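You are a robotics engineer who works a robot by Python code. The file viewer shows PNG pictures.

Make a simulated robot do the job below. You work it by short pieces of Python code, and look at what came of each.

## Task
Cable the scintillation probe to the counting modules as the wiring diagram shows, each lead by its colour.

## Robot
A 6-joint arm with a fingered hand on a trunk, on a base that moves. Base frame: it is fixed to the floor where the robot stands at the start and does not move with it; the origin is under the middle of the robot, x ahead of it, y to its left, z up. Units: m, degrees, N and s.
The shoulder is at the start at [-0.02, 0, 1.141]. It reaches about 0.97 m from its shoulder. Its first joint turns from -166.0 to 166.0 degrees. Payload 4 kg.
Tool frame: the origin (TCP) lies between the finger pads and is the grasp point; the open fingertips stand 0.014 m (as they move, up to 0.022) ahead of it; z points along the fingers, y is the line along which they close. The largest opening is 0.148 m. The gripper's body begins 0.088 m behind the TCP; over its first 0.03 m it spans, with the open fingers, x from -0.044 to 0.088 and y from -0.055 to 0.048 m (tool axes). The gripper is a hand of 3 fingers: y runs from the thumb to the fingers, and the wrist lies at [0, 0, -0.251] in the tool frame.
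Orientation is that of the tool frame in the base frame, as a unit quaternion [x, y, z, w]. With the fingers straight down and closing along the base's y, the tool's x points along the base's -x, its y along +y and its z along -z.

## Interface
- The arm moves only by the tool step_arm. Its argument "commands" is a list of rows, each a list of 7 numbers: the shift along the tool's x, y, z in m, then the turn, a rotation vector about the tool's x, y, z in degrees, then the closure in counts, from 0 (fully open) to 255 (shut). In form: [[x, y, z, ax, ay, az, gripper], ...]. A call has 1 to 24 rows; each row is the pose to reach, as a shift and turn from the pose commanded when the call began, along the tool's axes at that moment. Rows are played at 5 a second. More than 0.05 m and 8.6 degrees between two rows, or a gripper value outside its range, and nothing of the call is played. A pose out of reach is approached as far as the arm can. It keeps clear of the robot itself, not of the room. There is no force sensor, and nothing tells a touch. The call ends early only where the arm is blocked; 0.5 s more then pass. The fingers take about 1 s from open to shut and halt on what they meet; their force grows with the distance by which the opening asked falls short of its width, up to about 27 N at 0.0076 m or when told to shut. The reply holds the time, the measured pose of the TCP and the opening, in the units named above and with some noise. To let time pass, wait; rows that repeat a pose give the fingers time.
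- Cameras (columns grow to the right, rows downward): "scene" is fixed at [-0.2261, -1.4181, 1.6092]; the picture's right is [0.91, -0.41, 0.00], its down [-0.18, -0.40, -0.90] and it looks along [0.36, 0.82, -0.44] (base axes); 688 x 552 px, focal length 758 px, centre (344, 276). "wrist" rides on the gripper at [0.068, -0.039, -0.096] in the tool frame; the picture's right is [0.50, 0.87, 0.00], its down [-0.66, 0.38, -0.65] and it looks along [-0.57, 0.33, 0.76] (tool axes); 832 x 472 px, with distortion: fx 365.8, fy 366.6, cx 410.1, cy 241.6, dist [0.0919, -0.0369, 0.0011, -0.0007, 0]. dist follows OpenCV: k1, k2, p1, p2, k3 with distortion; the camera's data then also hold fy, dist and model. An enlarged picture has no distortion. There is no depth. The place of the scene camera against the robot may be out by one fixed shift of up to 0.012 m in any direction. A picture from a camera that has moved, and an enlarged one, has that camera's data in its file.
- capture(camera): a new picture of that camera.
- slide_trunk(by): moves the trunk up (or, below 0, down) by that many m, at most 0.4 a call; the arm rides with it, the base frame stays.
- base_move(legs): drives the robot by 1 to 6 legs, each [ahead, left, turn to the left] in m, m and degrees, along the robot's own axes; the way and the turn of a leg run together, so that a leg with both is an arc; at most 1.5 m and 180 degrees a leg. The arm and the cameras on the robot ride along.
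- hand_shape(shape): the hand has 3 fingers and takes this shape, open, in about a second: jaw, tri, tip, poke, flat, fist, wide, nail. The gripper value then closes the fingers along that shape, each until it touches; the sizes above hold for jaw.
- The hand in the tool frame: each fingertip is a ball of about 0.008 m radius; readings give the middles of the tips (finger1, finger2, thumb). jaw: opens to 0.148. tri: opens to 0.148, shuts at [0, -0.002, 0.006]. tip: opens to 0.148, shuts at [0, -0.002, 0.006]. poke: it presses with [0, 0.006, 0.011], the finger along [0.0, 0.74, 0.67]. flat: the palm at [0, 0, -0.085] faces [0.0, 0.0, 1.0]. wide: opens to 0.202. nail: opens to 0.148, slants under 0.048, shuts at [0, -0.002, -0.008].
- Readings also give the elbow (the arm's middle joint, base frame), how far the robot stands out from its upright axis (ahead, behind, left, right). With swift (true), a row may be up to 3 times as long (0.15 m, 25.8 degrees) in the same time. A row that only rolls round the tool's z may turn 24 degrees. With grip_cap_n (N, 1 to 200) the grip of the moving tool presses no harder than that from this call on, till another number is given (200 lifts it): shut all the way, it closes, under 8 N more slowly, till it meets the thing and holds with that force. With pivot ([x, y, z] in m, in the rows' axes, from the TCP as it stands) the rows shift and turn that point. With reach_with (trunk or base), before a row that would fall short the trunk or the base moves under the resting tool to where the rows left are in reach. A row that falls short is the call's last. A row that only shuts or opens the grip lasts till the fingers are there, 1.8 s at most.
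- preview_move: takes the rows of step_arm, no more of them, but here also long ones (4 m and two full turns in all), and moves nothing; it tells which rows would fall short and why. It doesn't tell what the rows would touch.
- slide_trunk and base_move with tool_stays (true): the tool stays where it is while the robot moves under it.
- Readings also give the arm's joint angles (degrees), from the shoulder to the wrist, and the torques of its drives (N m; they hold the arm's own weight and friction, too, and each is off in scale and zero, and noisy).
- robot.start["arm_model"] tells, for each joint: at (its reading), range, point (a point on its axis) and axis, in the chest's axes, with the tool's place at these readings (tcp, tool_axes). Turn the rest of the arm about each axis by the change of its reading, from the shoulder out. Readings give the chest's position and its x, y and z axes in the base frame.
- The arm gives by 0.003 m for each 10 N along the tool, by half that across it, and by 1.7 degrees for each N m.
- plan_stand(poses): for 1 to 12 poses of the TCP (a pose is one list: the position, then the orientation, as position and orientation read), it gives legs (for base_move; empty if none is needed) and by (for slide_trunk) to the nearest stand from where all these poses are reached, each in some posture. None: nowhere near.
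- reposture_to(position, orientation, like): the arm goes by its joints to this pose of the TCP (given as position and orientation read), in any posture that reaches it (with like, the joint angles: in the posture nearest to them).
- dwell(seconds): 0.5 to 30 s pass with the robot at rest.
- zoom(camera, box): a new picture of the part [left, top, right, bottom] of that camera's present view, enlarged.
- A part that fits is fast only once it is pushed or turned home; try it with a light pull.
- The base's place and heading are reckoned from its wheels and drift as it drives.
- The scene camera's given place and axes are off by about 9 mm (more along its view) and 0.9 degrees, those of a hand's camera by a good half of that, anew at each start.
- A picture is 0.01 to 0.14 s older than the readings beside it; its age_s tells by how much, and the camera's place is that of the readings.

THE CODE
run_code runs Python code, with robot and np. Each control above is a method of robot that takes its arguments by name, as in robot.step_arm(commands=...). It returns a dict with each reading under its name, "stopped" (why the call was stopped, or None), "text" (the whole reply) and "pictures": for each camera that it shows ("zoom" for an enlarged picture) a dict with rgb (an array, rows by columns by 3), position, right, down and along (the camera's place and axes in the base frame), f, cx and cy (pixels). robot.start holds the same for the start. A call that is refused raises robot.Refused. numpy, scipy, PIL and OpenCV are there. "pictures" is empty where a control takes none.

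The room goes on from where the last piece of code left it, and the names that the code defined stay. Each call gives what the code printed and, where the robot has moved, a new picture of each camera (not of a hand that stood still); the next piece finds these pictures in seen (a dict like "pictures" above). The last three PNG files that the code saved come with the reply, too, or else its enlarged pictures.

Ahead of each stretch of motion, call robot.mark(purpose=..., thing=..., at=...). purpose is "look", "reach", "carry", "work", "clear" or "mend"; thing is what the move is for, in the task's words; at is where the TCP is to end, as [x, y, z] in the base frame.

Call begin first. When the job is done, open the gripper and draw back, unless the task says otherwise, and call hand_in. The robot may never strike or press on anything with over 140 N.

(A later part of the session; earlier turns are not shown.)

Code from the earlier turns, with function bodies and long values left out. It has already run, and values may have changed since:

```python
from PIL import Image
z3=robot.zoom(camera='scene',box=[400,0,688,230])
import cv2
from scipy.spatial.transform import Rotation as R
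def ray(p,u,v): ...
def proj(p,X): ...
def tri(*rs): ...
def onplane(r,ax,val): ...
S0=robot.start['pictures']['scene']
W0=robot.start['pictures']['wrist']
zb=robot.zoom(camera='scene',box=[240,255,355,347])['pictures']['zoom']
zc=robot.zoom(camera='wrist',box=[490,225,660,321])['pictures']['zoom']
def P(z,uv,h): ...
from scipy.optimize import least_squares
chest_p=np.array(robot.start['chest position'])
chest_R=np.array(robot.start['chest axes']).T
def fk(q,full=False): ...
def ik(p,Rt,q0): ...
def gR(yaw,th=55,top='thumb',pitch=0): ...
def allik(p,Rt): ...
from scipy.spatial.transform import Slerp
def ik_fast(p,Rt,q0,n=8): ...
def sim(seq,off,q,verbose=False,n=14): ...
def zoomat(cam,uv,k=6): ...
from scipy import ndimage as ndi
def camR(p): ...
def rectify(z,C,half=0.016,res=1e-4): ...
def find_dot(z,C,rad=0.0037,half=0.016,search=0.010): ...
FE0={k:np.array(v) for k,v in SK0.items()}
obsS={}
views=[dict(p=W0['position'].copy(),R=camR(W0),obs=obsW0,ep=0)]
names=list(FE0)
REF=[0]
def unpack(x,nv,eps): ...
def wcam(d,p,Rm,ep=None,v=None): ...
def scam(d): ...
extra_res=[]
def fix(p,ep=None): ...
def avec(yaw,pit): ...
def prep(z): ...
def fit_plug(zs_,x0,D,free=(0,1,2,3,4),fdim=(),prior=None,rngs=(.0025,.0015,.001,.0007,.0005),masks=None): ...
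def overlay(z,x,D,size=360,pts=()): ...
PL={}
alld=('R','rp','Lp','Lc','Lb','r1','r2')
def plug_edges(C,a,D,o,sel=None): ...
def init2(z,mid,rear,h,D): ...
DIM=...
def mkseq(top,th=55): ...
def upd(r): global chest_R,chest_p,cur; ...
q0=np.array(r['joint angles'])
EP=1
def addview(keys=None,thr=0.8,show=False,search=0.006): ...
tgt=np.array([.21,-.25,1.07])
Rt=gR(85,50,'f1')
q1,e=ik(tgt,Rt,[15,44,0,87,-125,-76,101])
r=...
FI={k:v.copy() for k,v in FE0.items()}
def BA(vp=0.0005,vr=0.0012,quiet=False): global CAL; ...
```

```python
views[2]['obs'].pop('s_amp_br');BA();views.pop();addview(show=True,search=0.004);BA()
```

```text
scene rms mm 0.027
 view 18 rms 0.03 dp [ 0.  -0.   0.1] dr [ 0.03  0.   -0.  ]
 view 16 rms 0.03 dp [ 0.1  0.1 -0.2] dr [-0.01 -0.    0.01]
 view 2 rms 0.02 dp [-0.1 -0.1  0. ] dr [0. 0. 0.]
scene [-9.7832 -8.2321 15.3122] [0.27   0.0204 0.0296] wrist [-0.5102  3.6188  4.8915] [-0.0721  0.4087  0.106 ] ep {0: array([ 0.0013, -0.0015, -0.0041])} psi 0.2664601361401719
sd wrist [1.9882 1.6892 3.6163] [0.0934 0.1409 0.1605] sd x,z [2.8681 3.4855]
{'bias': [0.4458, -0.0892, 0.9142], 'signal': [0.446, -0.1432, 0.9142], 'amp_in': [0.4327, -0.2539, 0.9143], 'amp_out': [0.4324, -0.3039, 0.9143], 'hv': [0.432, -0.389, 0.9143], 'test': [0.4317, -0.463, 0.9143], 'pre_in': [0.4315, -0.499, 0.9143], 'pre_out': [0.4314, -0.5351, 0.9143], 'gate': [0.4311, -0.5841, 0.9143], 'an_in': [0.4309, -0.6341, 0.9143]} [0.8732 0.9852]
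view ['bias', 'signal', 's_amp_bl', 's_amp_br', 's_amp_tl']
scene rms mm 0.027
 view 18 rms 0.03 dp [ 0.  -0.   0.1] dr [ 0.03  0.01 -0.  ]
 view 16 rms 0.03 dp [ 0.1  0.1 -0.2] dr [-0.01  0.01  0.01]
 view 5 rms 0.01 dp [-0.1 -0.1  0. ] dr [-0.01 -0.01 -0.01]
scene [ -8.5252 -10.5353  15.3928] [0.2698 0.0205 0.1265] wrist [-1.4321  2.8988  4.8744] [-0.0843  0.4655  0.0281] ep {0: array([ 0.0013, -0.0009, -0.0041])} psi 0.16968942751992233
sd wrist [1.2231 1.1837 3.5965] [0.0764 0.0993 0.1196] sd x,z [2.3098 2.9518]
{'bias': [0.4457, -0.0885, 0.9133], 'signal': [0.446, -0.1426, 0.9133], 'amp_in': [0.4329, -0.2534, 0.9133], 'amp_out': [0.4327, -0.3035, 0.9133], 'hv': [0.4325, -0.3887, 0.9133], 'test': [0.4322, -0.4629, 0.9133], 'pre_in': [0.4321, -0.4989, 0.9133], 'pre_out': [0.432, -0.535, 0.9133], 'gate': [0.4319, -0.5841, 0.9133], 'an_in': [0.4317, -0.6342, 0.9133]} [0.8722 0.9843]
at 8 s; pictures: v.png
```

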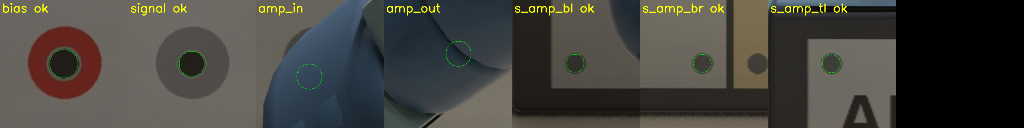

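```python
def cmask(rgb,col):
    h=cv2.cvtColor(rgb,cv2.COLOR_RGB2HSV).astype(int);H,S,V=h[...,0],h[...,1],h[...,2]
    if col=='blue':return (H>100)&(H<120)&(S>135)&(V>45)
    if col=='green':return (H>50)&(H<85)&(S>110)&(V>30)
    if col=='red':return ((H<7)|(H>172))&(S>140)&(V>50)
    if col=='yellow':return (H>17)&(H<32)&(S>150)&(V>60)
def zoom_on(cam,X,span=0.09):
    base=fix(robot.capture(camera=cam)['pictures'][cam],EP);dep=np.linalg.norm(X-base['position'])
    k=float(np.clip((552 if cam=='scene' else 472)/(span*base['f']/dep),1.2,6))
    return fix(zoomat(cam,proj(base,X)[0],k),EP)
def boot_px(z,X,col,Rr):
    sc=z['f']/((X-z['position'])@z['along']);m=cmask(z['rgb'],col).astype(np.uint8);d=ndi.distance_transform_edt(m)/sc
    core=d>Rr*.72;lab,n=ndi.label(core)
    if n==0:return None
    cs=np.array(ndi.center_of_mass(core,lab,range(1,n+1)))[:,::-1];return cs[np.argmin(np.linalg.norm(cs-proj(z,X)[0],axis=1))]
def look_table(x,col,cams=('wrist','scene'),zt=None):
    D=DIM['r' if col=='red' else 'b'];x=np.array(x,float);B=x[:3]-avec(*x[3:])*.021
    zz=[zoom_on(c,B) for c in cams];px=[boot_px(z,B,col,D['R']) for z in zz]
    if zt is None:B2,e=tri(*[ray(z,*p) for z,p in zip(zz,px)]);print('boot',B2,e)
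    else:B2=onplane(ray(zz[0],*px[0]),2,zt+D['R'])
    x[:3]+=B2-B;x[4]=0;best=None
    for dy in(0,-10,10):
        x0=x.copy();x0[3]+=dy;x0[:3]=B2+avec(*x0[3:])*.021
        xx,_,e=fit_plug(zz,x0,D,(0,1,2,3) if zt is None else (0,1,3))
        if best is None or e<best[1]:best=(xx,e)
    x,e=best;print(col,x,round(e,3));Image.fromarray(np.hstack([overlay(z,x,D) for z in zz])).save('t.png');return x
PL['blue far'][:3]+=[.008,.008,-.007]
PL['blue far']=look_table(PL['blue far'],'blue')
cmd=[tgt.copy(),Rt.copy(),0.]
def meas(r=None):
    r=r or cur;return np.array(r['position']),R.from_quat(r['orientation']).as_matrix()
def rows_to(way,step=0.03,ang=7.5,ease=True):
    """smooth path through waypoints (p,R,grip) -> poses"""
    W=[tuple(cmd)]+[(np.array(p,float),M,float(g)) for p,M,g in way];n=len(W)
    L=[max(np.linalg.norm(W[i+1][0]-W[i][0])/step,np.degrees(R.from_matrix(W[i][1].T@W[i+1][1]).magnitude())/ang,1e-3) for i in range(n-1)]
    T=np.r_[0,np.cumsum(L)];from scipy.interpolate import PchipInterpolator as PC
    fp=PC(T,np.array([w[0] for w in W]));sl=Slerp(T,R.from_matrix([w[1] for w in W]))
    N=max(1,int(np.ceil(T[-1]*(1.1 if ease else 1)-1e-6)))
    while True:
        u=np.arange(1,N+1)/N
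        if ease and N>3:u=u-0.10*np.sin(2*np.pi*u)/(2*np.pi)*1.0
        t=np.clip(u*T[-1],0,T[-1]);out=[(fp(s),sl(s).as_matrix(),np.interp(s,T,[w[2] for w in W])) for s in t]
        A=[W[0]]+out
        if all(np.linalg.norm(b[0]-a[0])<.049 and np.degrees(R.from_matrix(a[1].T@b[1]).magnitude())<8.5 for a,b in zip(A,A[1:])):return out
        N+=1
def play(poses,**kw):
    global cmd
    for i in range(0,len(poses),24):
        ch=poses[i:i+24];p0,R0,_=cmd
        rows=[np.r_[R0.T@(p-p0),np.degrees(R.from_matrix(R0.T@M).as_rotvec()),g].tolist() for p,M,g in ch]
        r=robot.step_arm(commands=rows,**kw);upd(r);cmd=[np.array(ch[-1][0]),ch[-1][1],ch[-1][2]]
        p,M=meas();print('t',r['clock'],'p',p,'err mm',np.round((p-cmd[0])*1e3,1),'deg',np.round(np.degrees(R.from_matrix(M@cmd[1].T).as_rotvec()),2),'w',r['grip_width'],'stopped',r['stopped'])
        if r['stopped']:print(r['text']);break
    return r
def go(way,step=0.03,ang=7.5,ease=True,**kw): return play(rows_to(way,step,ang,ease),**kw)
def pinch_tool(r_): return np.array([-.866*r_/2,-.5*r_/2,.006])
x=PL['blue far'];Rg=gR(x[3],55,'f1');Pp=x[:3]-avec(x[3],0)*.021+[0,0,.045]
tcp=Pp-Rg@pinch_tool(.0162);print(tcp)
robot.mark(purpose='reach',thing='blue lead, far plug',at=tcp.tolist())
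r=go([((cmd[0]+tcp)/2+[0,0,.01],Rg,190),(tcp,Rg,211)],step=0.025);print(r['text'])
```

```text
boot [ 0.3377 -0.0853  0.8653] [0.0001, 0.0001]
blue [ 0.337  -0.0649  0.8646 91.6217  0.    ] 0.101
[ 0.3376 -0.0862  0.9197]
t 11.2 p [ 0.3365 -0.0872  0.9191] err mm [-1.1 -1.  -0.6] deg [ 0.07  0.05 -0.04] w 0.0245 stopped None
clock: 11.2
position: [0.3365, -0.0872, 0.9191]
orientation: [0.433, 0.774, 0.397, -0.237]
grip_width: 0.0245
shape: jaw
fingertips: [[0.0168, 0.0112, 0.0048], [-0.0167, 0.0105, 0.0052], [0.0002, -0.0207, 0.006]]
joint angles: [8.8, 49.3, 0.0, 87.7, -119.0, -68.9, 98.5]
joint torques: [0.79, -16.96, 0.07, -5.56, 0.39, -0.69, -0.13]
elbow: [0.1116, -0.2515, 1.3192]
joints allow a turn about the tool's z of: [70.0, -270.0]
trunk travel left (down, up): [-0.289, 0.028]
robot x, y, heading: [-0.1962, -0.2011, -0.4]
stands out: [0.596, 0.267, 0.35, 0.26]
chest position: [-0.2475, -0.2012, 1.1446]
chest axes: [[0.9933, -0.0043, -0.1156], [0.0043, 1.0, 0.0], [0.1156, -0.0006, 0.9933]]
at 11 s; pictures: scene, wrist, t.png
```

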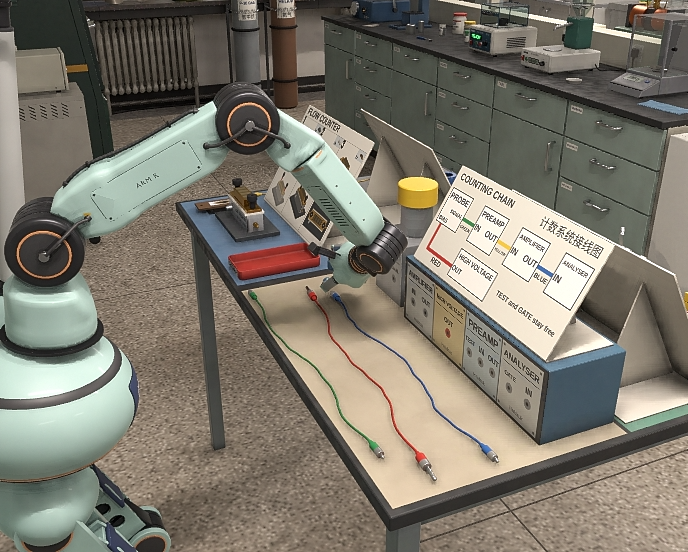

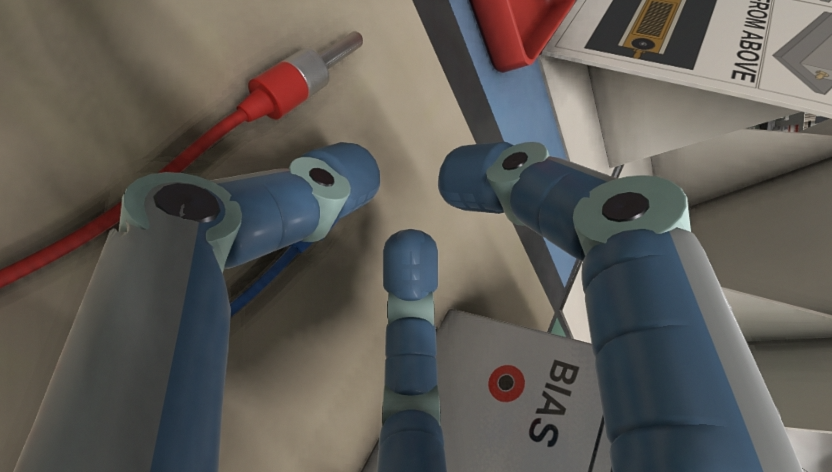

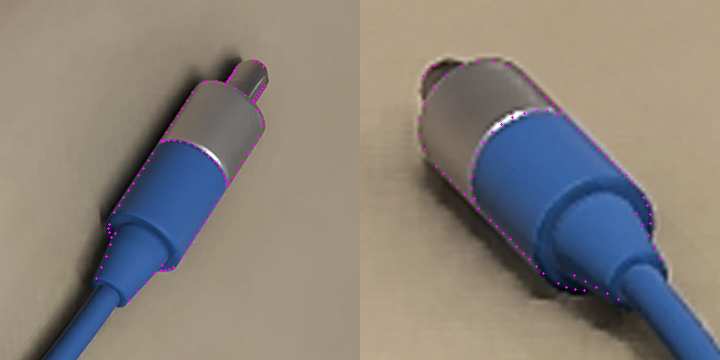

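```python
addview(search=0.005);BA()
def tips(r=None):
    r=r or cur;p,M=meas(r);return p+np.array(r['fingertips'])@M.T
def draw_balls(z,T,rad=(.008,)):
    im=z['rgb'].copy()
    for t in T:
        v=t-z['position'];d=np.linalg.norm(v);v/=d;e1=np.cross(v,[.3,.5,.8]);e1/=np.linalg.norm(e1);e2=np.cross(v,e1)
        for rr in rad:
            th=np.linspace(0,2*np.pi,48);k=rr/np.sqrt(1-(rr/d)**2)
            for u in proj(z,t+k*(np.outer(np.cos(th),e1)+np.outer(np.sin(th),e2))):cv2.circle(im,(int(u[0]),int(u[1])),1,(255,0,255),-1)
    return im
T=tips();print(T)
z1=zoom_on('wrist',T.mean(0),.07);z2=zoom_on('scene',T.mean(0)-[0,0,.015],.1)
Image.fromarray(draw_balls(z1,T)).save('a.png');Image.fromarray(draw_balls(z2,T)).save('b.png')
```

```text
view ['bias']
scene rms mm 0.027
 view 18 rms 0.03 dp [ 0.  -0.   0.1] dr [ 0.03  0.01 -0.  ]
 view 16 rms 0.03 dp [ 0.1  0.1 -0.2] dr [-0.01  0.01  0.01]
 view 5 rms 0.01 dp [-0.1 -0.1  0. ] dr [-0.01 -0.01 -0.01]
scene [ -8.5252 -10.5353  15.3928] [0.2698 0.0205 0.1265] wrist [-1.4321  2.8988  4.8744] [-0.0843  0.4655  0.0281] ep {0: array([ 0.0013, -0.0009, -0.0041])} psi 0.16968942751992233
sd wrist [1.2231 1.1837 3.5965] [0.0764 0.0993 0.1196] sd x,z [2.3098 2.9518]
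{'bias': [0.4457, -0.0885, 0.9133], 'signal': [0.446, -0.1426, 0.9133], 'amp_in': [0.4329, -0.2534, 0.9133], 'amp_out': [0.4327, -0.3035, 0.9133], 'hv': [0.4325, -0.3887, 0.9133], 'test': [0.4322, -0.4629, 0.9133], 'pre_in': [0.4321, -0.4989, 0.9133], 'pre_out': [0.432, -0.535, 0.9133], 'gate': [0.4319, -0.5841, 0.9133], 'an_in': [0.4317, -0.6342, 0.9133]} [0.8722 0.9843]
[[ 0.3374 -0.0717  0.9329]
 [ 0.354  -0.0877  0.9086]
 [ 0.3185 -0.0886  0.9073]]
at 11 s; pictures: a.png, b.png
```

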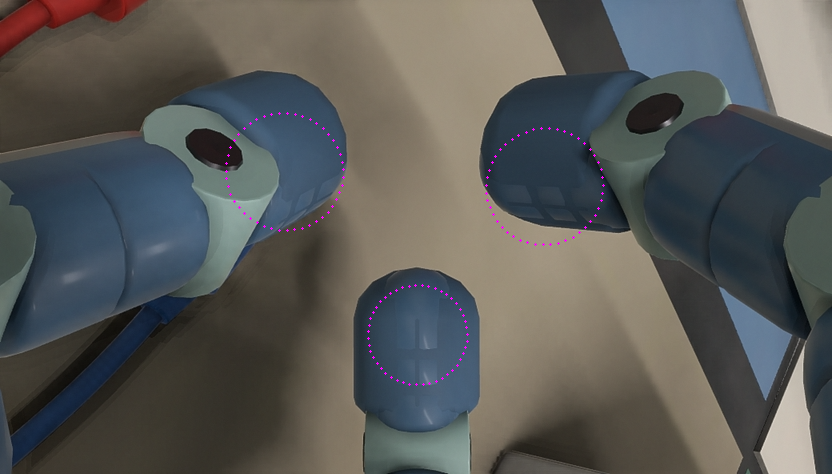

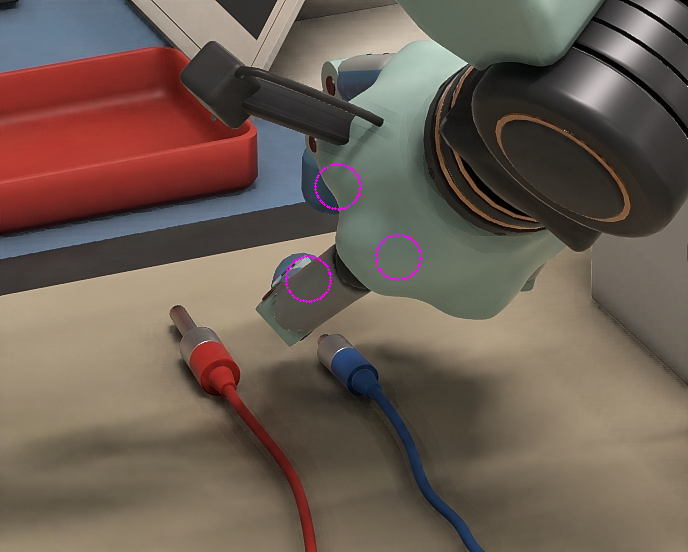

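```python
def intool(z,r=None):
    p,M=meas(r);q=dict(z);q.pop('_lab',None)
    q['position']=M.T@(z['position']-p)
    for k in('right','down','along'):q[k]=M.T@z[k]
    return q
wb=fix(robot.capture(camera='wrist')['pictures']['wrist'],EP);wt=intool(wb);print(wt['position'],intool(robot.capture(camera='wrist')['pictures']['wrist'])['position'])
for nm,uv in [('mid',(186,201)),('dist',(322,177))]:print('thumb',nm,onplane(ray(wt,*uv),0,0.0105))
Q=R.from_euler('z',-120,degrees=True).as_matrix()
for nm,uv in [('mid',(625,206)),('dist',(514,160))]:
    o,d=ray(wt,*uv);print('f1',nm,onplane((Q@o,Q@d),0,-0.0105))
w0=intool(fix(W0),robot.start)
for nm,uv in [('mid',(52,185)),('dist',(90,77))]:print('open thumb',nm,onplane(ray(w0,*uv),0,0.0105))
zk=robot.zoom(camera='wrist',box=[100,100,460,304])['pictures']['zoom']
zk2=robot.zoom(camera='wrist',box=[400,100,760,304])['pictures']['zoom']
```

```text
[ 0.0637 -0.0377 -0.0933] [ 0.069  -0.0391 -0.0951]
thumb mid [ 0.0105 -0.0523 -0.0377]
thumb dist [ 0.0105 -0.0318 -0.012 ]
f1 mid [-0.0105 -0.0508 -0.038 ]
f1 dist [-0.0105 -0.037  -0.0079]
open thumb mid [ 0.0105 -0.0646 -0.0455]
open thumb dist [ 0.0105 -0.0759 -0.0159]
at 11 s; pictures: 136_zoom.png, 137_zoom.png
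```

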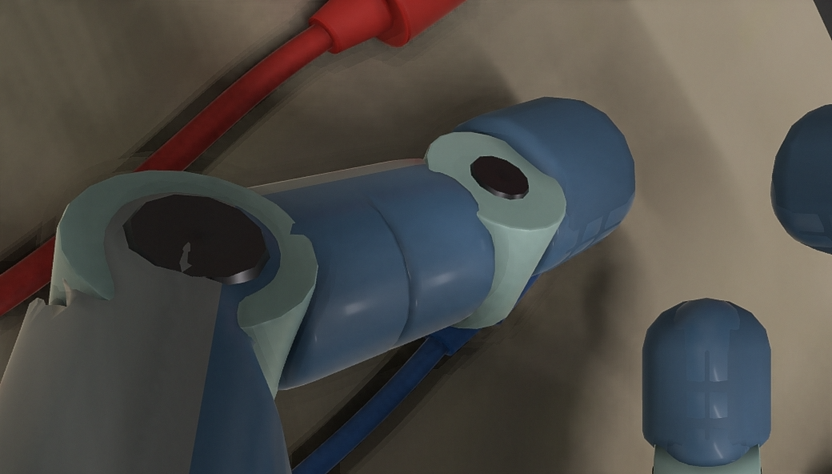

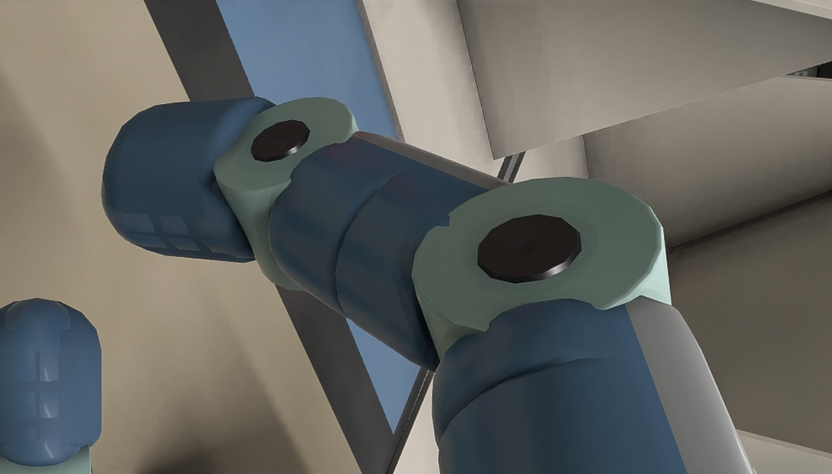

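```python
PT={}  # name -> list of (view index or 's', xy)
def bearing(z,X):
    v=(X-z['position']);return np.array([v@z['right'],v@z['down']])/(v@z['along'])
def pts_res(d):
    r=[]
    for k,ob in PT.items():
        rs=[]
        for vi,xy in ob:
            p,M=scam(d) if vi=='s' else wcam(d,views[vi]['p'],views[vi]['R'],views[vi]['ep'],d['v'][vi])
            v=M@np.r_[xy,1];rs.append((p,v/np.linalg.norm(v)))
        A=sum(np.eye(3)-np.outer(v,v) for p,v in rs);b=sum((np.eye(3)-np.outer(v,v))@p for p,v in rs);X=np.linalg.solve(A,b)
        r+=[np.cross(X-p,v)/.0002 for p,v in rs]
    return np.concatenate(r) if r else np.zeros(0)
extra_res[:]=[pts_res]
base=robot.capture(camera='wrist')['pictures']['wrist']
C=CAL['F']['bias'];z=zoom_on('wrist',C,.05);xy,s,Xc,rr,im=find_dot(z,C,.0036);print(s,rr,Xc-C)
views.append(dict(p=base['position'].copy(),R=camR(base),obs={'bias':xy},ep=1))
x=PL['red far'].copy();x[:3]+=[.008,.008,-.008];x=look_table(x,'red');PL['red far']=x
ob=[];ims=[]
for vi,z in [(3,zoom_on('wrist',x[:3],.1)),('s',fix(zb)),(0,fix(zc,0))]:
    z.pop('_lab',None)
    xx,_,e=fit_plug([z],x,DIM['r'],(0,1,3));print(vi,xx,e);ob.append((vi,bearing(z,xx[:3]-avec(*xx[3:])*.012)));ims.append(overlay(z,xx,DIM['r']))
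PT['redfar']=ob;BA();Image.fromarray(np.hstack(ims)).save('t.png')
```

```text
0.966021716594696 0.0037595057 [ 0.     -0.0004 -0.0003]
boot [ 0.2901 -0.0664  0.868 ] [0.0002, 0.0002]
red [ 0.2919 -0.0459  0.8672 85.2941  0.    ] 0.082
3 [ 0.2917 -0.0459  0.8672 85.5266  0.    ] 0.051886219101151626
s [ 0.2919 -0.0469  0.8672 85.2661  0.    ] 0.16590543939991745
0 [ 0.2917 -0.0463  0.8672 85.1862  0.    ] 0.10134230842266188
scene rms mm 0.027
 view 18 rms 0.03 dp [ 0. -0.  0.] dr [ 0.03  0.02 -0.  ]
 view 16 rms 0.03 dp [ 0.1  0.1 -0.2] dr [-0.01  0.01  0.01]
 view 5 rms 0.02 dp [-0.2 -0.1  0.1] dr [-0.02  0.01 -0.01]
 view 1 rms 0.0 dp [0.1 0.1 0. ] dr [-0.   -0.01  0.01]
scene [-8.3555 -9.6967 15.3105] [0.2576 0.0201 0.1266] wrist [-1.1735  3.1728  5.0486] [-0.0697  0.4433  0.0336] ep {0: array([ 0.0012, -0.0011, -0.0039])} psi 0.1593456982117316
sd wrist [1.1376 1.0767 3.1661] [0.0717 0.0876 0.1133] sd x,z [2.0173 2.5348]
{'bias': [0.4453, -0.0891, 0.9136], 'signal': [0.4456, -0.1431, 0.9136], 'amp_in': [0.4325, -0.2537, 0.9136], 'amp_out': [0.4324, -0.3037, 0.9136], 'hv': [0.4321, -0.3888, 0.9136], 'test': [0.4319, -0.4629, 0.9136], 'pre_in': [0.4318, -0.4989, 0.9136], 'pre_out': [0.4317, -0.535, 0.9136], 'gate': [0.4316, -0.584, 0.9136], 'an_in': [0.4315, -0.6341, 0.9136]} [0.8725 0.9845]
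at 11 s; pictures: t.png
```

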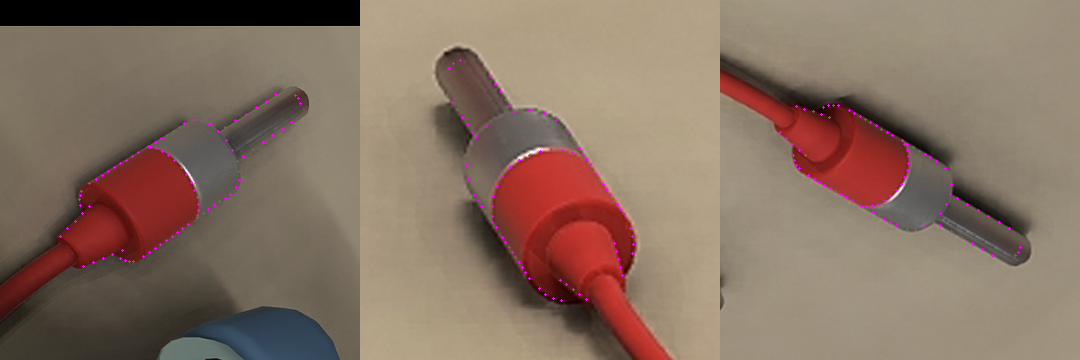

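```python
ZT=0.860
DIM={'b':dict(R=.0061,rp=.0025,Lp=.0095,Lc=.0123,Lb=.0275,r1=.0044,r2=.0027,Ls=.010),'r':dict(R=.0074,rp=.003,Lp=.029,Lc=.0123,Lb=.0275,r1=.0045,r2=.0027,Ls=.010)}
x=PL['blue far']
def grasp_tcp(x,Rg,h,s=.0215,ro=.0202,rc=.0175):
    Pp=x[:3]-avec(x[3],0)*s;t=Pp-Rg@pinch_tool(rc);t[2]=ZT+h-(Rg@pinch_tool(ro))[2];return t
bias=meas()[0]-cmd[0]
tcp=grasp_tcp(x,Rg,.0135);print(tcp)
r=go([(tcp-bias*[1,1,0],Rg,211)],step=0.010);print(tips(),r['fingertips'])
z1=zoom_on('wrist',x[:3]-[0,.015,0],.07);Image.fromarray(draw_balls(z1,tips())).save('a.png')
```

```text
[ 0.3376 -0.0863  0.8852]
t 12.5 p [ 0.3403 -0.0867  0.8848] err mm [ 1.6 -1.4 -0.4] deg [ 0.07  0.05 -0.04] w 0.0259 stopped None
[[ 0.3394 -0.0697  0.8984]
 [ 0.3585 -0.0877  0.8728]
 [ 0.3223 -0.0881  0.873 ]] [[0.0183, 0.0101, 0.0062], [-0.0183, 0.0104, 0.0056], [0.0002, -0.0207, 0.006]]
at 12 s; pictures: scene, wrist, a.png
```

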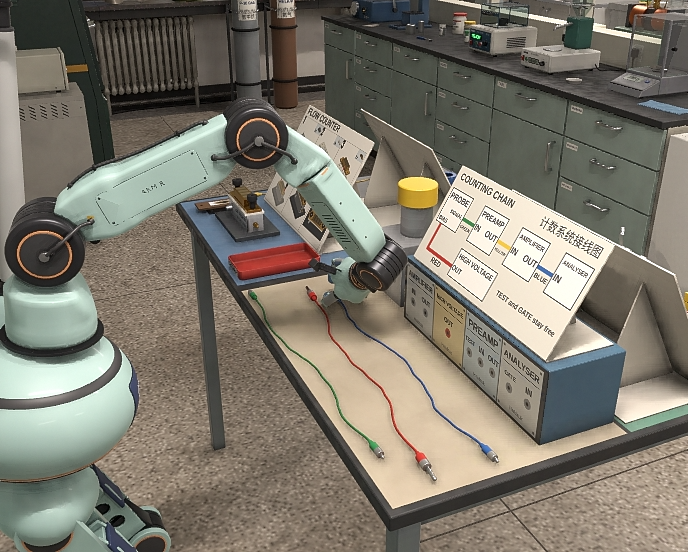

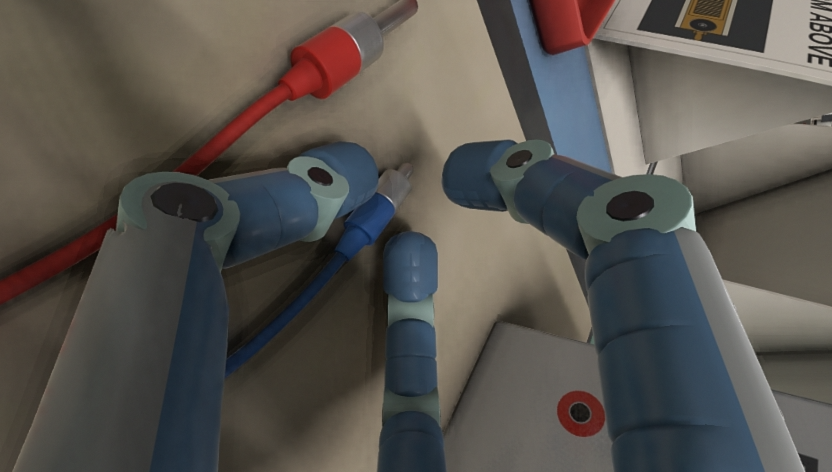

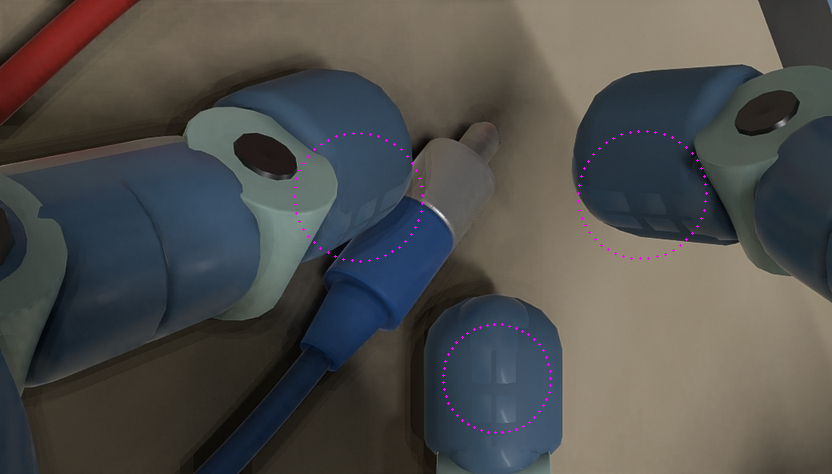

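```python
base=robot.capture(camera='wrist')['pictures']['wrist']
print('mount from reading',intool(base)['position'],intool(base)['right'],intool(base)['down'],intool(base)['along'])
print('seen',seen['wrist']['position'],base['position'],cur['pictures']['wrist']['position'])
print('fk',fk(np.array(cur['joint angles']))[0],'read',cur['position'],'cmd',cmd[0])
print(robot.capture(camera='wrist')['text'])
xx,_,e=fit_plug([z1],x,DIM['b'],(0,1,3));print(xx,e)
x2,_,e=fit_plug([z1],xx,DIM['b']);print(x2,e)
z3=zoom_on('wrist',PL['red far'][:3]-[0,.008,0],.08)
x3,_,e=fit_plug([z3],PL['red far'],DIM['r'],(0,1,3));print(x3,e)
x3,D3,e=fit_plug([z3],x3,DIM['r'],(0,1,3),alld,rngs=(.001,.0005));print(x3,D3,e)
Image.fromarray(np.hstack([overlay(z1,xx,DIM['b']),overlay(z1,x2,DIM['b']),overlay(z3,x3,D3)])).save('t.png')
```

```text
mount from reading [ 0.0703 -0.0415 -0.0949] [0.5009 0.8655 0.0007] [-0.6542  0.3792 -0.6545] [-0.5667  0.3274  0.7562]
Traceback (most recent call last):
  File "code25", line 4, in <module>
    print('seen',seen['wrist']['position'],base['position'],cur['pictures']['wrist']['position'])
                                                            ~~~~~~~~~~~~~~~^^^^^^^^^
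KeyError: 'wrist'
at 12 s; pictures: none, as the robot has not moved
```

```python
print('seen',seen['wrist']['position'],base['position'])
print('fk',fk(np.array(cur['joint angles']))[0],'read',cur['position'],'cmd',cmd[0])
print(robot.capture(camera='wrist')['text']);print(cur['text'])
M=meas()[1];print('tcp from cam',base['position']-M@np.array([.068,-.039,-.096]))
xx,_,e=fit_plug([z1],x,DIM['b'],(0,1,3));print(xx,e)
x2,_,e=fit_plug([z1],xx,DIM['b']);print(x2,e)
z3=zoom_on('wrist',PL['red far'][:3]-[0,.008,0],.08)
x3,_,e=fit_plug([z3],PL['red far'],DIM['r'],(0,1,3));print(x3,e)
x3,D3,e=fit_plug([z3],x3,DIM['r'],(0,1,3),alld,rngs=(.001,.0005));print(x3,D3,e)
Image.fromarray(np.hstack([overlay(z1,xx,DIM['b']),overlay(z1,x2,DIM['b']),overlay(z3,x3,D3)])).save('t.png')
for v in views:print(v['p']-v['R']@np.linalg.inv(camR(intool(base)))@np.array([.068,-.039,-.096]))
```

```text
seen [ 0.2708 -0.1434  0.9721] [ 0.2708 -0.1434  0.9721]
fk [ 0.338  -0.0846  0.8854] read [0.3403, -0.0867, 0.8848] cmd [ 0.3387 -0.0853  0.8852]
taken
clock: 12.5
position: [0.3403, -0.0867, 0.8848]
orientation: [0.433, 0.774, 0.397, -0.237]
grip_width: 0.0259
shape: jaw
fingertips: [[0.0183, 0.0101, 0.0062], [-0.0183, 0.0104, 0.0056], [0.0002, -0.0207, 0.006]]
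joint angles: [8.6, 53.6, 0.0, 85.9, -118.0, -67.6, 96.3]
joint torques: [0.65, -17.24, 0.04, -5.23, 0.28, -0.71, -0.1]
elbow: [0.1228, -0.2522, 1.2943]
joints allow a turn about the tool's z of: [70.0, -260.0]
trunk travel left (down, up): [-0.289, 0.028]
robot x, y, heading: [-0.1962, -0.2011, -0.4]
stands out: [0.597, 0.267, 0.35, 0.26]
chest position: [-0.2474, -0.2012, 1.1446]
chest axes: [[0.9933, -0.0043, -0.1156], [0.0043, 1.0, 0.0], [0.1156, -0.0005, 0.9933]]
tcp from cam [ 0.3369 -0.0854  0.8848]
[ 0.336  -0.0657  0.8646 91.8061  0.    ] 0.07251768947163761
[ 0.3356 -0.0666  0.8654 90.5933 -1.657 ] 0.06856318193851525
[ 0.2914 -0.0463  0.8672 85.4802  0.    ] 0.05872623065510425
[ 0.2914 -0.0462  0.8672 85.6604  0.    ] {'R': np.float64(0.007327718053421368), 'rp': np.float64(0.002877910413359671), 'Lp': np.float64(0.029250275329674735), 'Lc': np.float64(0.012361725660003051), 'Lb': np.float64(0.027175390479686104), 'r1': np.float64(0.0045580208404700645), 'r2': np.float64(0.002902795072736713), 'Ls': 0.01} 0.028857277188213435
[ 0.0949 -0.4137  1.1736]
[-0.1044 -0.6147  1.1743]
[ 0.2097 -0.2491  1.069 ]
[ 0.3359 -0.086   0.9193]
at 12 s; pictures: t.png
```

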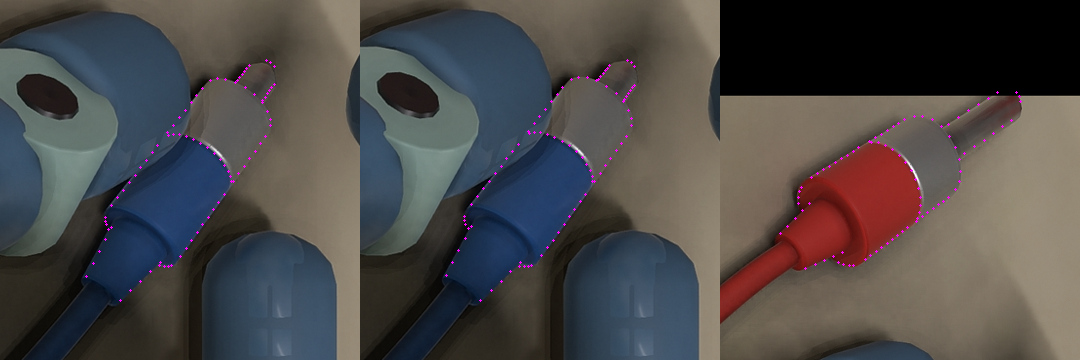

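```python
ca=0.7564;sa=np.sqrt(1-ca*ca)
MR=np.array([[.5,.8660254,0],[-ca*.8660254,ca*.5,-sa],[-sa*.8660254,sa*.5,ca]]).T;MP=np.array([.0679,-.0392,-.096])
print(MR.T)
def tool_from(p):
    M=camR(p)@MR.T;return np.array(p['position'])-M@MP,M
_mc={}
def meas(r=None):
    k=cur['clock']
    if k not in _mc:_mc[k]=tool_from(robot.capture(camera='wrist')['pictures']['wrist'])
    return _mc[k]
print(meas()[0],tips(),np.degrees(R.from_matrix(meas()[1]@cmd[1].T).as_rotvec()))
Image.fromarray(draw_balls(z1,tips(),(.008,.0098))).save('a.png')
z2=zoom_on('scene',tips().mean(0),.1);Image.fromarray(draw_balls(z2,tips())).save('b.png')
```

```text
[[ 0.5     0.866   0.    ]
 [-0.6551  0.3782 -0.6541]
 [-0.5665  0.3271  0.7564]]
[ 0.3371 -0.0853  0.8849] [[ 0.3362 -0.0683  0.8985]
 [ 0.3553 -0.0863  0.873 ]
 [ 0.3191 -0.0867  0.8732]] [ 0.0234 -0.0024 -0.0108]
at 12 s; pictures: a.png, b.png
```

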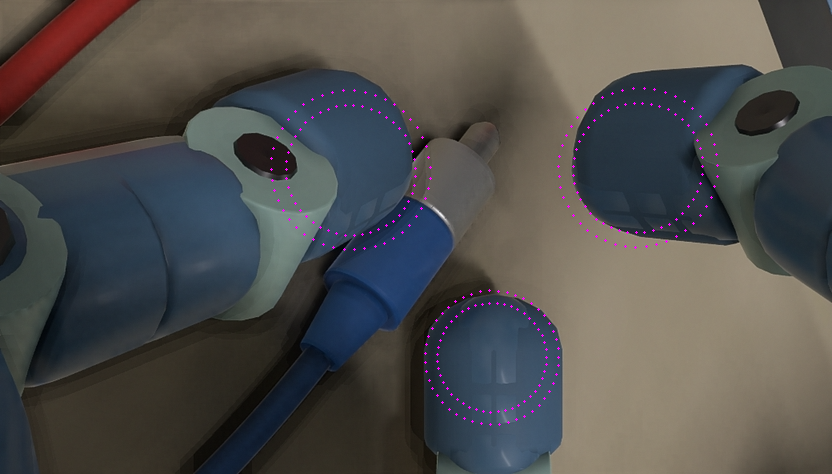

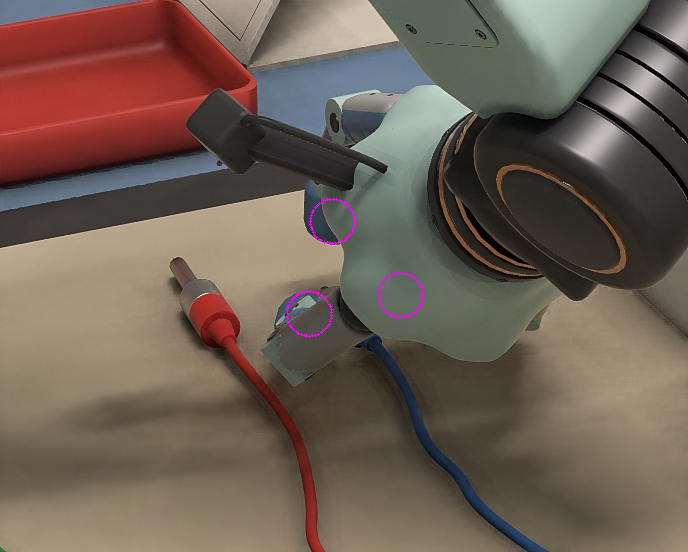

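```python
p=cmd[0]+[-.0006,-.0015,-.0042]
r=play([(cmd[0]+[-.0006,-.0015,-.0025],Rg,211),(p,Rg,211)]);print(meas()[0]-cmd[0],tips(),r['fingertips'],r['joint torques'])
r=play([(p-[0,0,.0006],Rg,222),(p-[0,0,.0014],Rg,232),(p-[0,0,.0014],Rg,244)],grip_cap_n=15);print(meas()[0]-cmd[0],tips(),r['fingertips'],r['joint torques'])
z1=zoom_on('wrist',xx[:3]-[0,.015,0],.07);Image.fromarray(draw_balls(z1,tips())).save('a.png')
```

```text
t 13.1 p [ 0.3372 -0.0859  0.8808] err mm [-0.9  0.9 -0.2] deg [-0.03 -0.04 -0.05] w 0.0259 stopped None
[-0.0009  0.0009 -0.0002] [[ 0.3363 -0.0689  0.8944]
 [ 0.3554 -0.087   0.8689]
 [ 0.3192 -0.0874  0.8691]] [[0.0183, 0.0101, 0.0062], [-0.0183, 0.0104, 0.0056], [0.0002, -0.0207, 0.006]] [1.67, -16.51, 0.15, -5.31, 0.22, -0.68, -0.09]
t 15.2 p [ 0.3358 -0.0873  0.8789] err mm [-2.2 -0.5 -0.8] deg [ 0.01 -0.1  -0.08] w 0.0133 stopped None
[-0.0022 -0.0005 -0.0008] [[ 0.3348 -0.0837  0.8821]
 [ 0.344  -0.086   0.8757]
 [ 0.3275 -0.0877  0.8734]] [[0.0046, 0.0016, 0.0011], [-0.0058, 0.0061, 0.0027], [0.0002, -0.0095, 0.003]] [0.94, -16.34, -0.01, -4.66, 0.0, -0.44, -0.07]
at 15 s; pictures: scene, wrist, a.png
```

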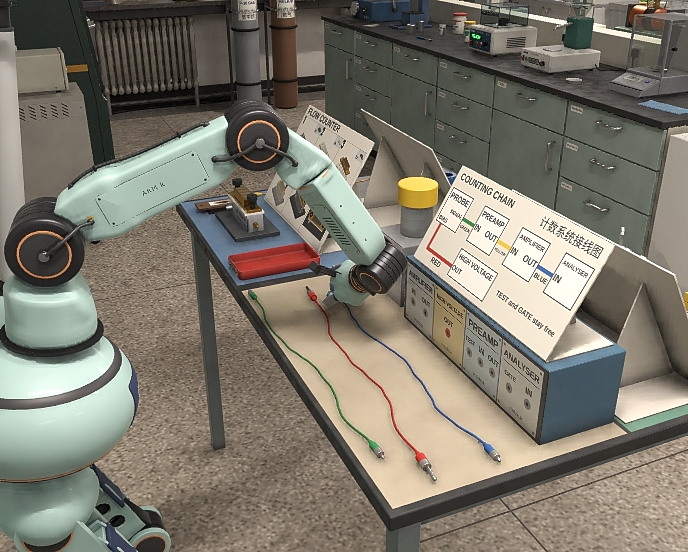

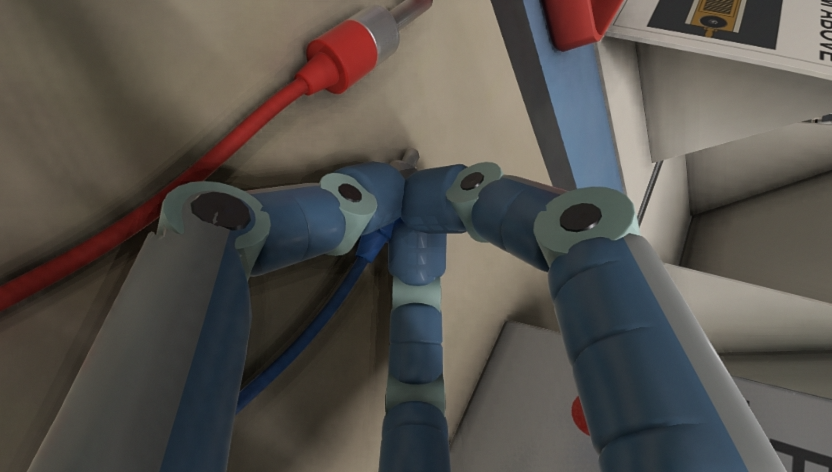

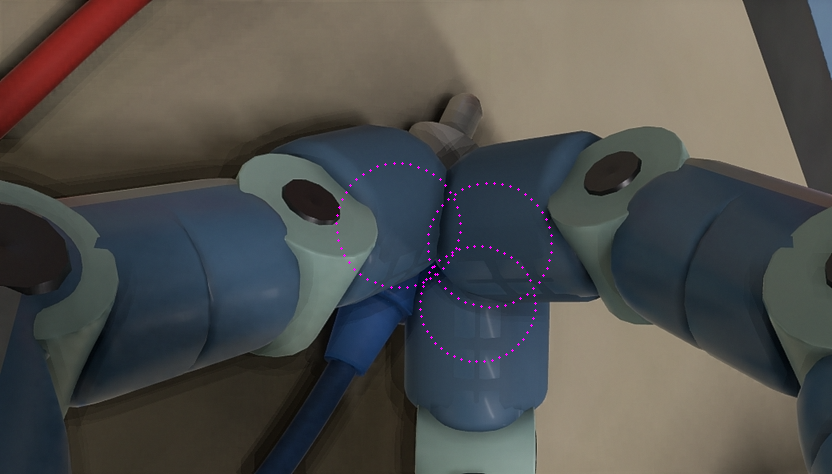

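```python
print(cur['text'])
z1=zoom_on('wrist',xx[:3]-[0,.012,0],.05)
Pn,_,_=plug_edges(xx[:3],avec(*xx[3:]),DIM['b'],z1['position']);im=z1['rgb'].copy()
im=np.clip(im.astype(float)*1.6,0,255).astype(np.uint8)
for u in proj(z1,Pn):cv2.circle(im,(int(u[0]),int(u[1])),1,(255,0,255),-1)
Image.fromarray(im).save('a.png')
z2=zoom_on('scene',tips().mean(0),.1);Image.fromarray(draw_balls(z2,tips())).save('b.png')
```

```text
clock: 15.2
position: [0.3373, -0.0881, 0.8811]
orientation: [0.433, 0.774, 0.397, -0.236]
grip_width: 0.0133
shape: jaw
fingertips: [[0.0046, 0.0016, 0.0011], [-0.0058, 0.0061, 0.0027], [0.0002, -0.0095, 0.003]]
joint angles: [8.9, 54.1, 0.0, 85.8, -118.0, -67.5, 95.7]
joint torques: [0.94, -16.34, -0.01, -4.66, 0.0, -0.44, -0.07]
elbow: [0.1232, -0.2558, 1.2921]
joints allow a turn about the tool's z of: [70.0, -260.0]
trunk travel left (down, up): [-0.289, 0.028]
robot x, y, heading: [-0.1962, -0.2011, -0.5]
stands out: [0.596, 0.267, 0.35, 0.26]
chest position: [-0.2475, -0.2013, 1.1446]
chest axes: [[0.9933, -0.0043, -0.1155], [0.0044, 1.0, 0.0001], [0.1155, -0.0006, 0.9933]]
at 15 s; pictures: a.png, b.png
```

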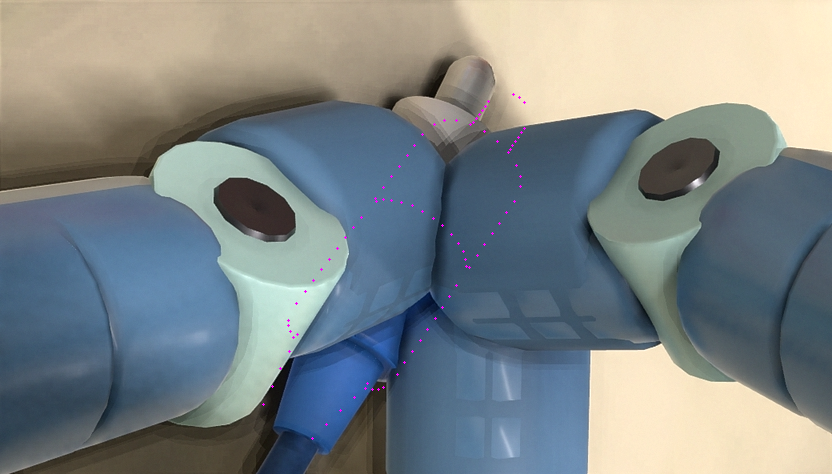

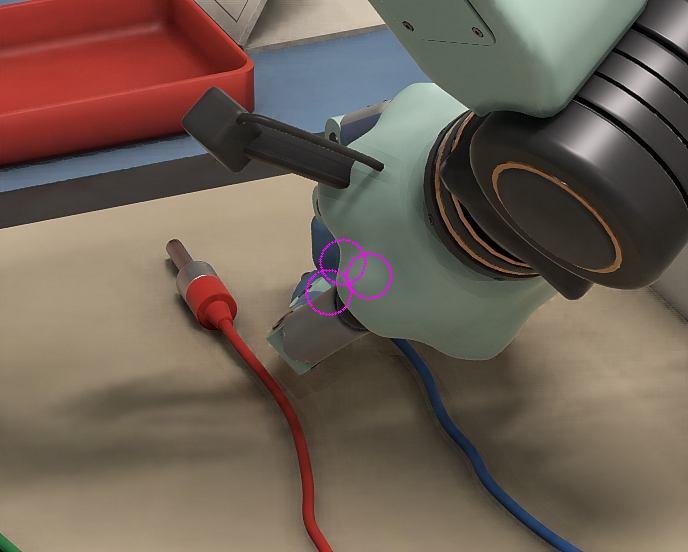

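```python
for h in (.862,.864,.866,.868,.870):
    A=onplane(ray(z1,473,70),2,h);B=onplane(ray(z1,301,438),2,h);print(h,A,B,np.linalg.norm(A-B),np.degrees(np.arctan2(*(A-B)[1::-1])))
x0=init2(z1,(473,70),(301,438),.865,DIM['b'])
gs=z1['rgb'].astype(int)
poly=np.array([(150,150),(330,95),(400,108),(445,160),(480,135),(660,105),(790,150),(790,474),(385,474),(390,380),(435,295),(400,310),(290,360),(270,425),(150,420)],np.int32)
mk=np.ones(z1['rgb'].shape[:2],np.uint8);cv2.fillPoly(mk,[poly],0)
mf=lambda uv:mk[np.clip(uv[:,1].astype(int),0,mk.shape[0]-1),np.clip(uv[:,0].astype(int),0,mk.shape[1]-1)]>0
x5,_,e=fit_plug([z1],x0,DIM['b'],(0,1,2,3),masks=[mf],rngs=(.0015,.001,.0005));print(x5,e)
a=avec(*x5[3:])
for t in tips():d=t-x5[:3];print('s',d@a,'dist',np.linalg.norm(np.cross(d,a)),d)
Image.fromarray(overlay(z1,x5,DIM['b'],600)).save('t.png')
```

```text
0.862 [ 0.3303 -0.0567  0.862 ] [ 0.3413 -0.1012  0.862 ] 0.0458774902210101 103.76402835761714
0.864 [ 0.3292 -0.0584  0.864 ] [ 0.3399 -0.1021  0.864 ] 0.044957545481900146 103.76402835761714
0.866 [ 0.3281 -0.0602  0.866 ] [ 0.3386 -0.103   0.866 ] 0.04403760074279018 103.76402835761719
0.868 [ 0.3269 -0.062   0.868 ] [ 0.3372 -0.1039  0.868 ] 0.043117656003680206 103.76402835761719
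0.87 [ 0.3258 -0.0638  0.87  ] [ 0.3358 -0.1048  0.87  ] 0.04219771126457023 103.76402835761719
[  0.3301  -0.0677   0.8658 103.6912   0.    ] 0.0
s -0.01663073592386439 dist 0.016365508683131004 [ 0.0047 -0.016   0.0163]
s -0.021054557741610306 dist 0.013460259590627797 [ 0.0138 -0.0183  0.0099]
s -0.0187990209572002 dist 0.01051606201863093 [-0.0026 -0.02    0.0076]
at 15 s; pictures: t.png
```

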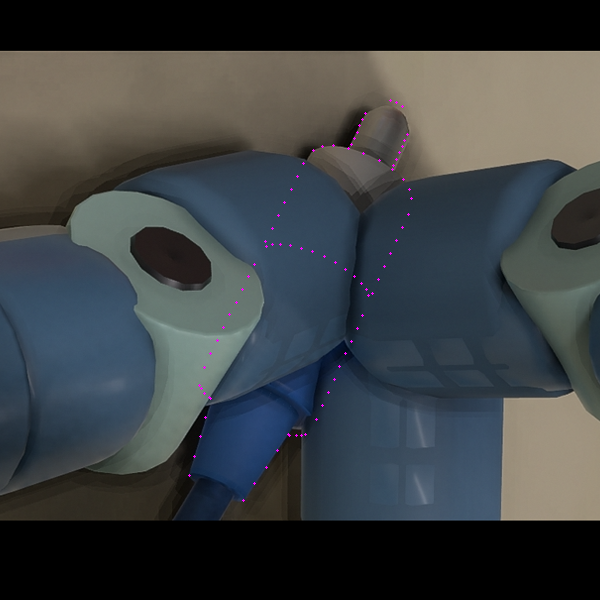

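```python
x=x5.copy();Rg=gR(101,55,'f1');tcp=grasp_tcp(x,Rg,.0115,ro=.021)
robot.mark(purpose='mend',thing='blue lead, far plug',at=tcp.tolist())
R1=gR(96,55,'f1')
r=play([(cmd[0]+[0,0,.003],cmd[1],211),(tcp+[0,0,.001],R1,211),(tcp,Rg,211)]);print(meas()[0]-cmd[0],tips(),r['fingertips'])
z1=zoom_on('wrist',x[:3]-[0,.015,0],.07)
xx,_,e=fit_plug([z1],x,DIM['b'],(0,1,3));print(xx,e)
x2,_,e=fit_plug([z1],xx,DIM['b'],(0,1,2,3));print(x2,e)
Image.fromarray(np.hstack([overlay(z1,xx,DIM['b']),overlay(z1,x2,DIM['b'])])).save('t.png')
```

```text
t 16.9 p [ 0.3346 -0.0878  0.8838] err mm [-0.6  0.8  0.3] deg [ 0.   -0.23  0.07] w 0.0249 stopped None
[-0.0006  0.0008  0.0003] [[ 0.3314 -0.0713  0.8975]
 [ 0.3527 -0.0854  0.872 ]
 [ 0.3166 -0.0919  0.872 ]] [[0.018, 0.0105, 0.0059], [-0.0181, 0.0105, 0.0059], [0.0006, -0.021, 0.0062]]
[ 0.3322 -0.0653  0.8658 97.8435  0.    ] 0.07951687062649973
[ 0.332  -0.0657  0.8662 97.7224  0.    ] 0.07684790340817671
at 17 s; pictures: scene, wrist, t.png
```

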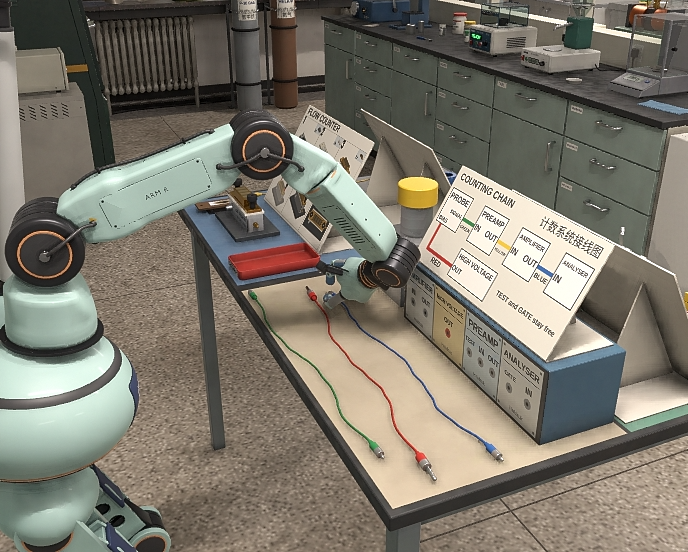

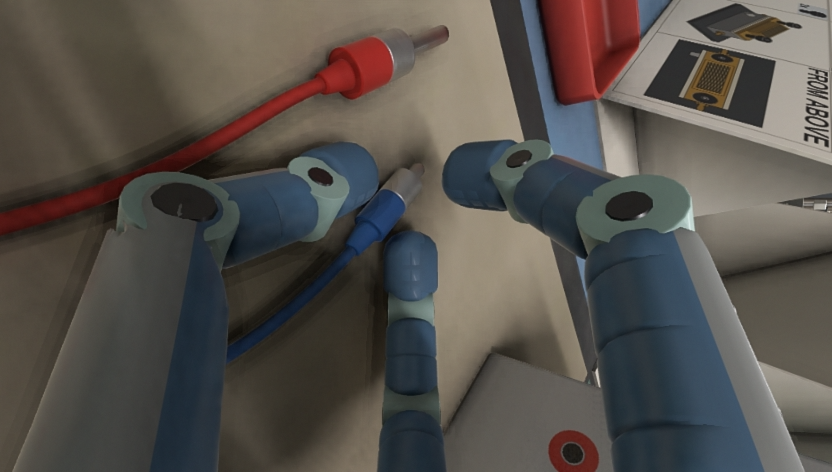

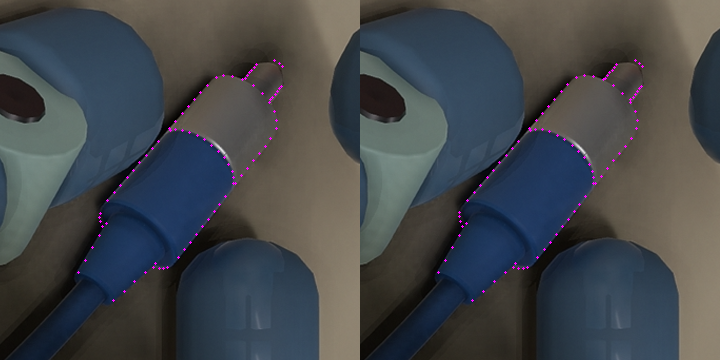

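```python
x=x2.copy();Rg=gR(97,55,'f1');tcp=grasp_tcp(x,Rg,.0058,s=.0205,ro=.021,rc=.0164)
robot.mark(purpose='mend',thing='blue lead, far plug',at=tcp.tolist())
r=play([(tcp+[0,0,.004],Rg,211),(tcp+[0,0,.002],Rg,211),(tcp,Rg,211)]);print(meas()[0]-cmd[0],np.degrees(R.from_matrix(meas()[1]@cmd[1].T).as_rotvec()),tips(),r['fingertips'],r['joint torques'])
z1=zoom_on('wrist',x[:3]-[0,.015,0],.07)
x2,_,e=fit_plug([z1],x,DIM['b'],(0,1,2,3));print(x2,e)
Image.fromarray(draw_balls(z1,tips())).save('a.png')
```

```text
t 17.7 p [ 0.3336 -0.0851  0.8796] err mm [-1.1  1.   1.7] deg [-0.04 -0.08  0.21] w 0.0257 stopped None
[-0.0011  0.001   0.0017] [-0.0417 -0.0834  0.2061] [[ 0.3316 -0.0685  0.8932]
 [ 0.3518 -0.084   0.8677]
 [ 0.3167 -0.0888  0.8678]] [[0.018, 0.0105, 0.0059], [-0.0181, 0.0105, 0.0059], [-0.0004, -0.0202, 0.0055]] [0.01, -14.86, 0.23, -5.82, 0.13, 1.13, -0.22]
[ 0.3326 -0.0648  0.8654 97.932   0.    ] 0.06445796383085843
at 18 s; pictures: scene, wrist, a.png
```

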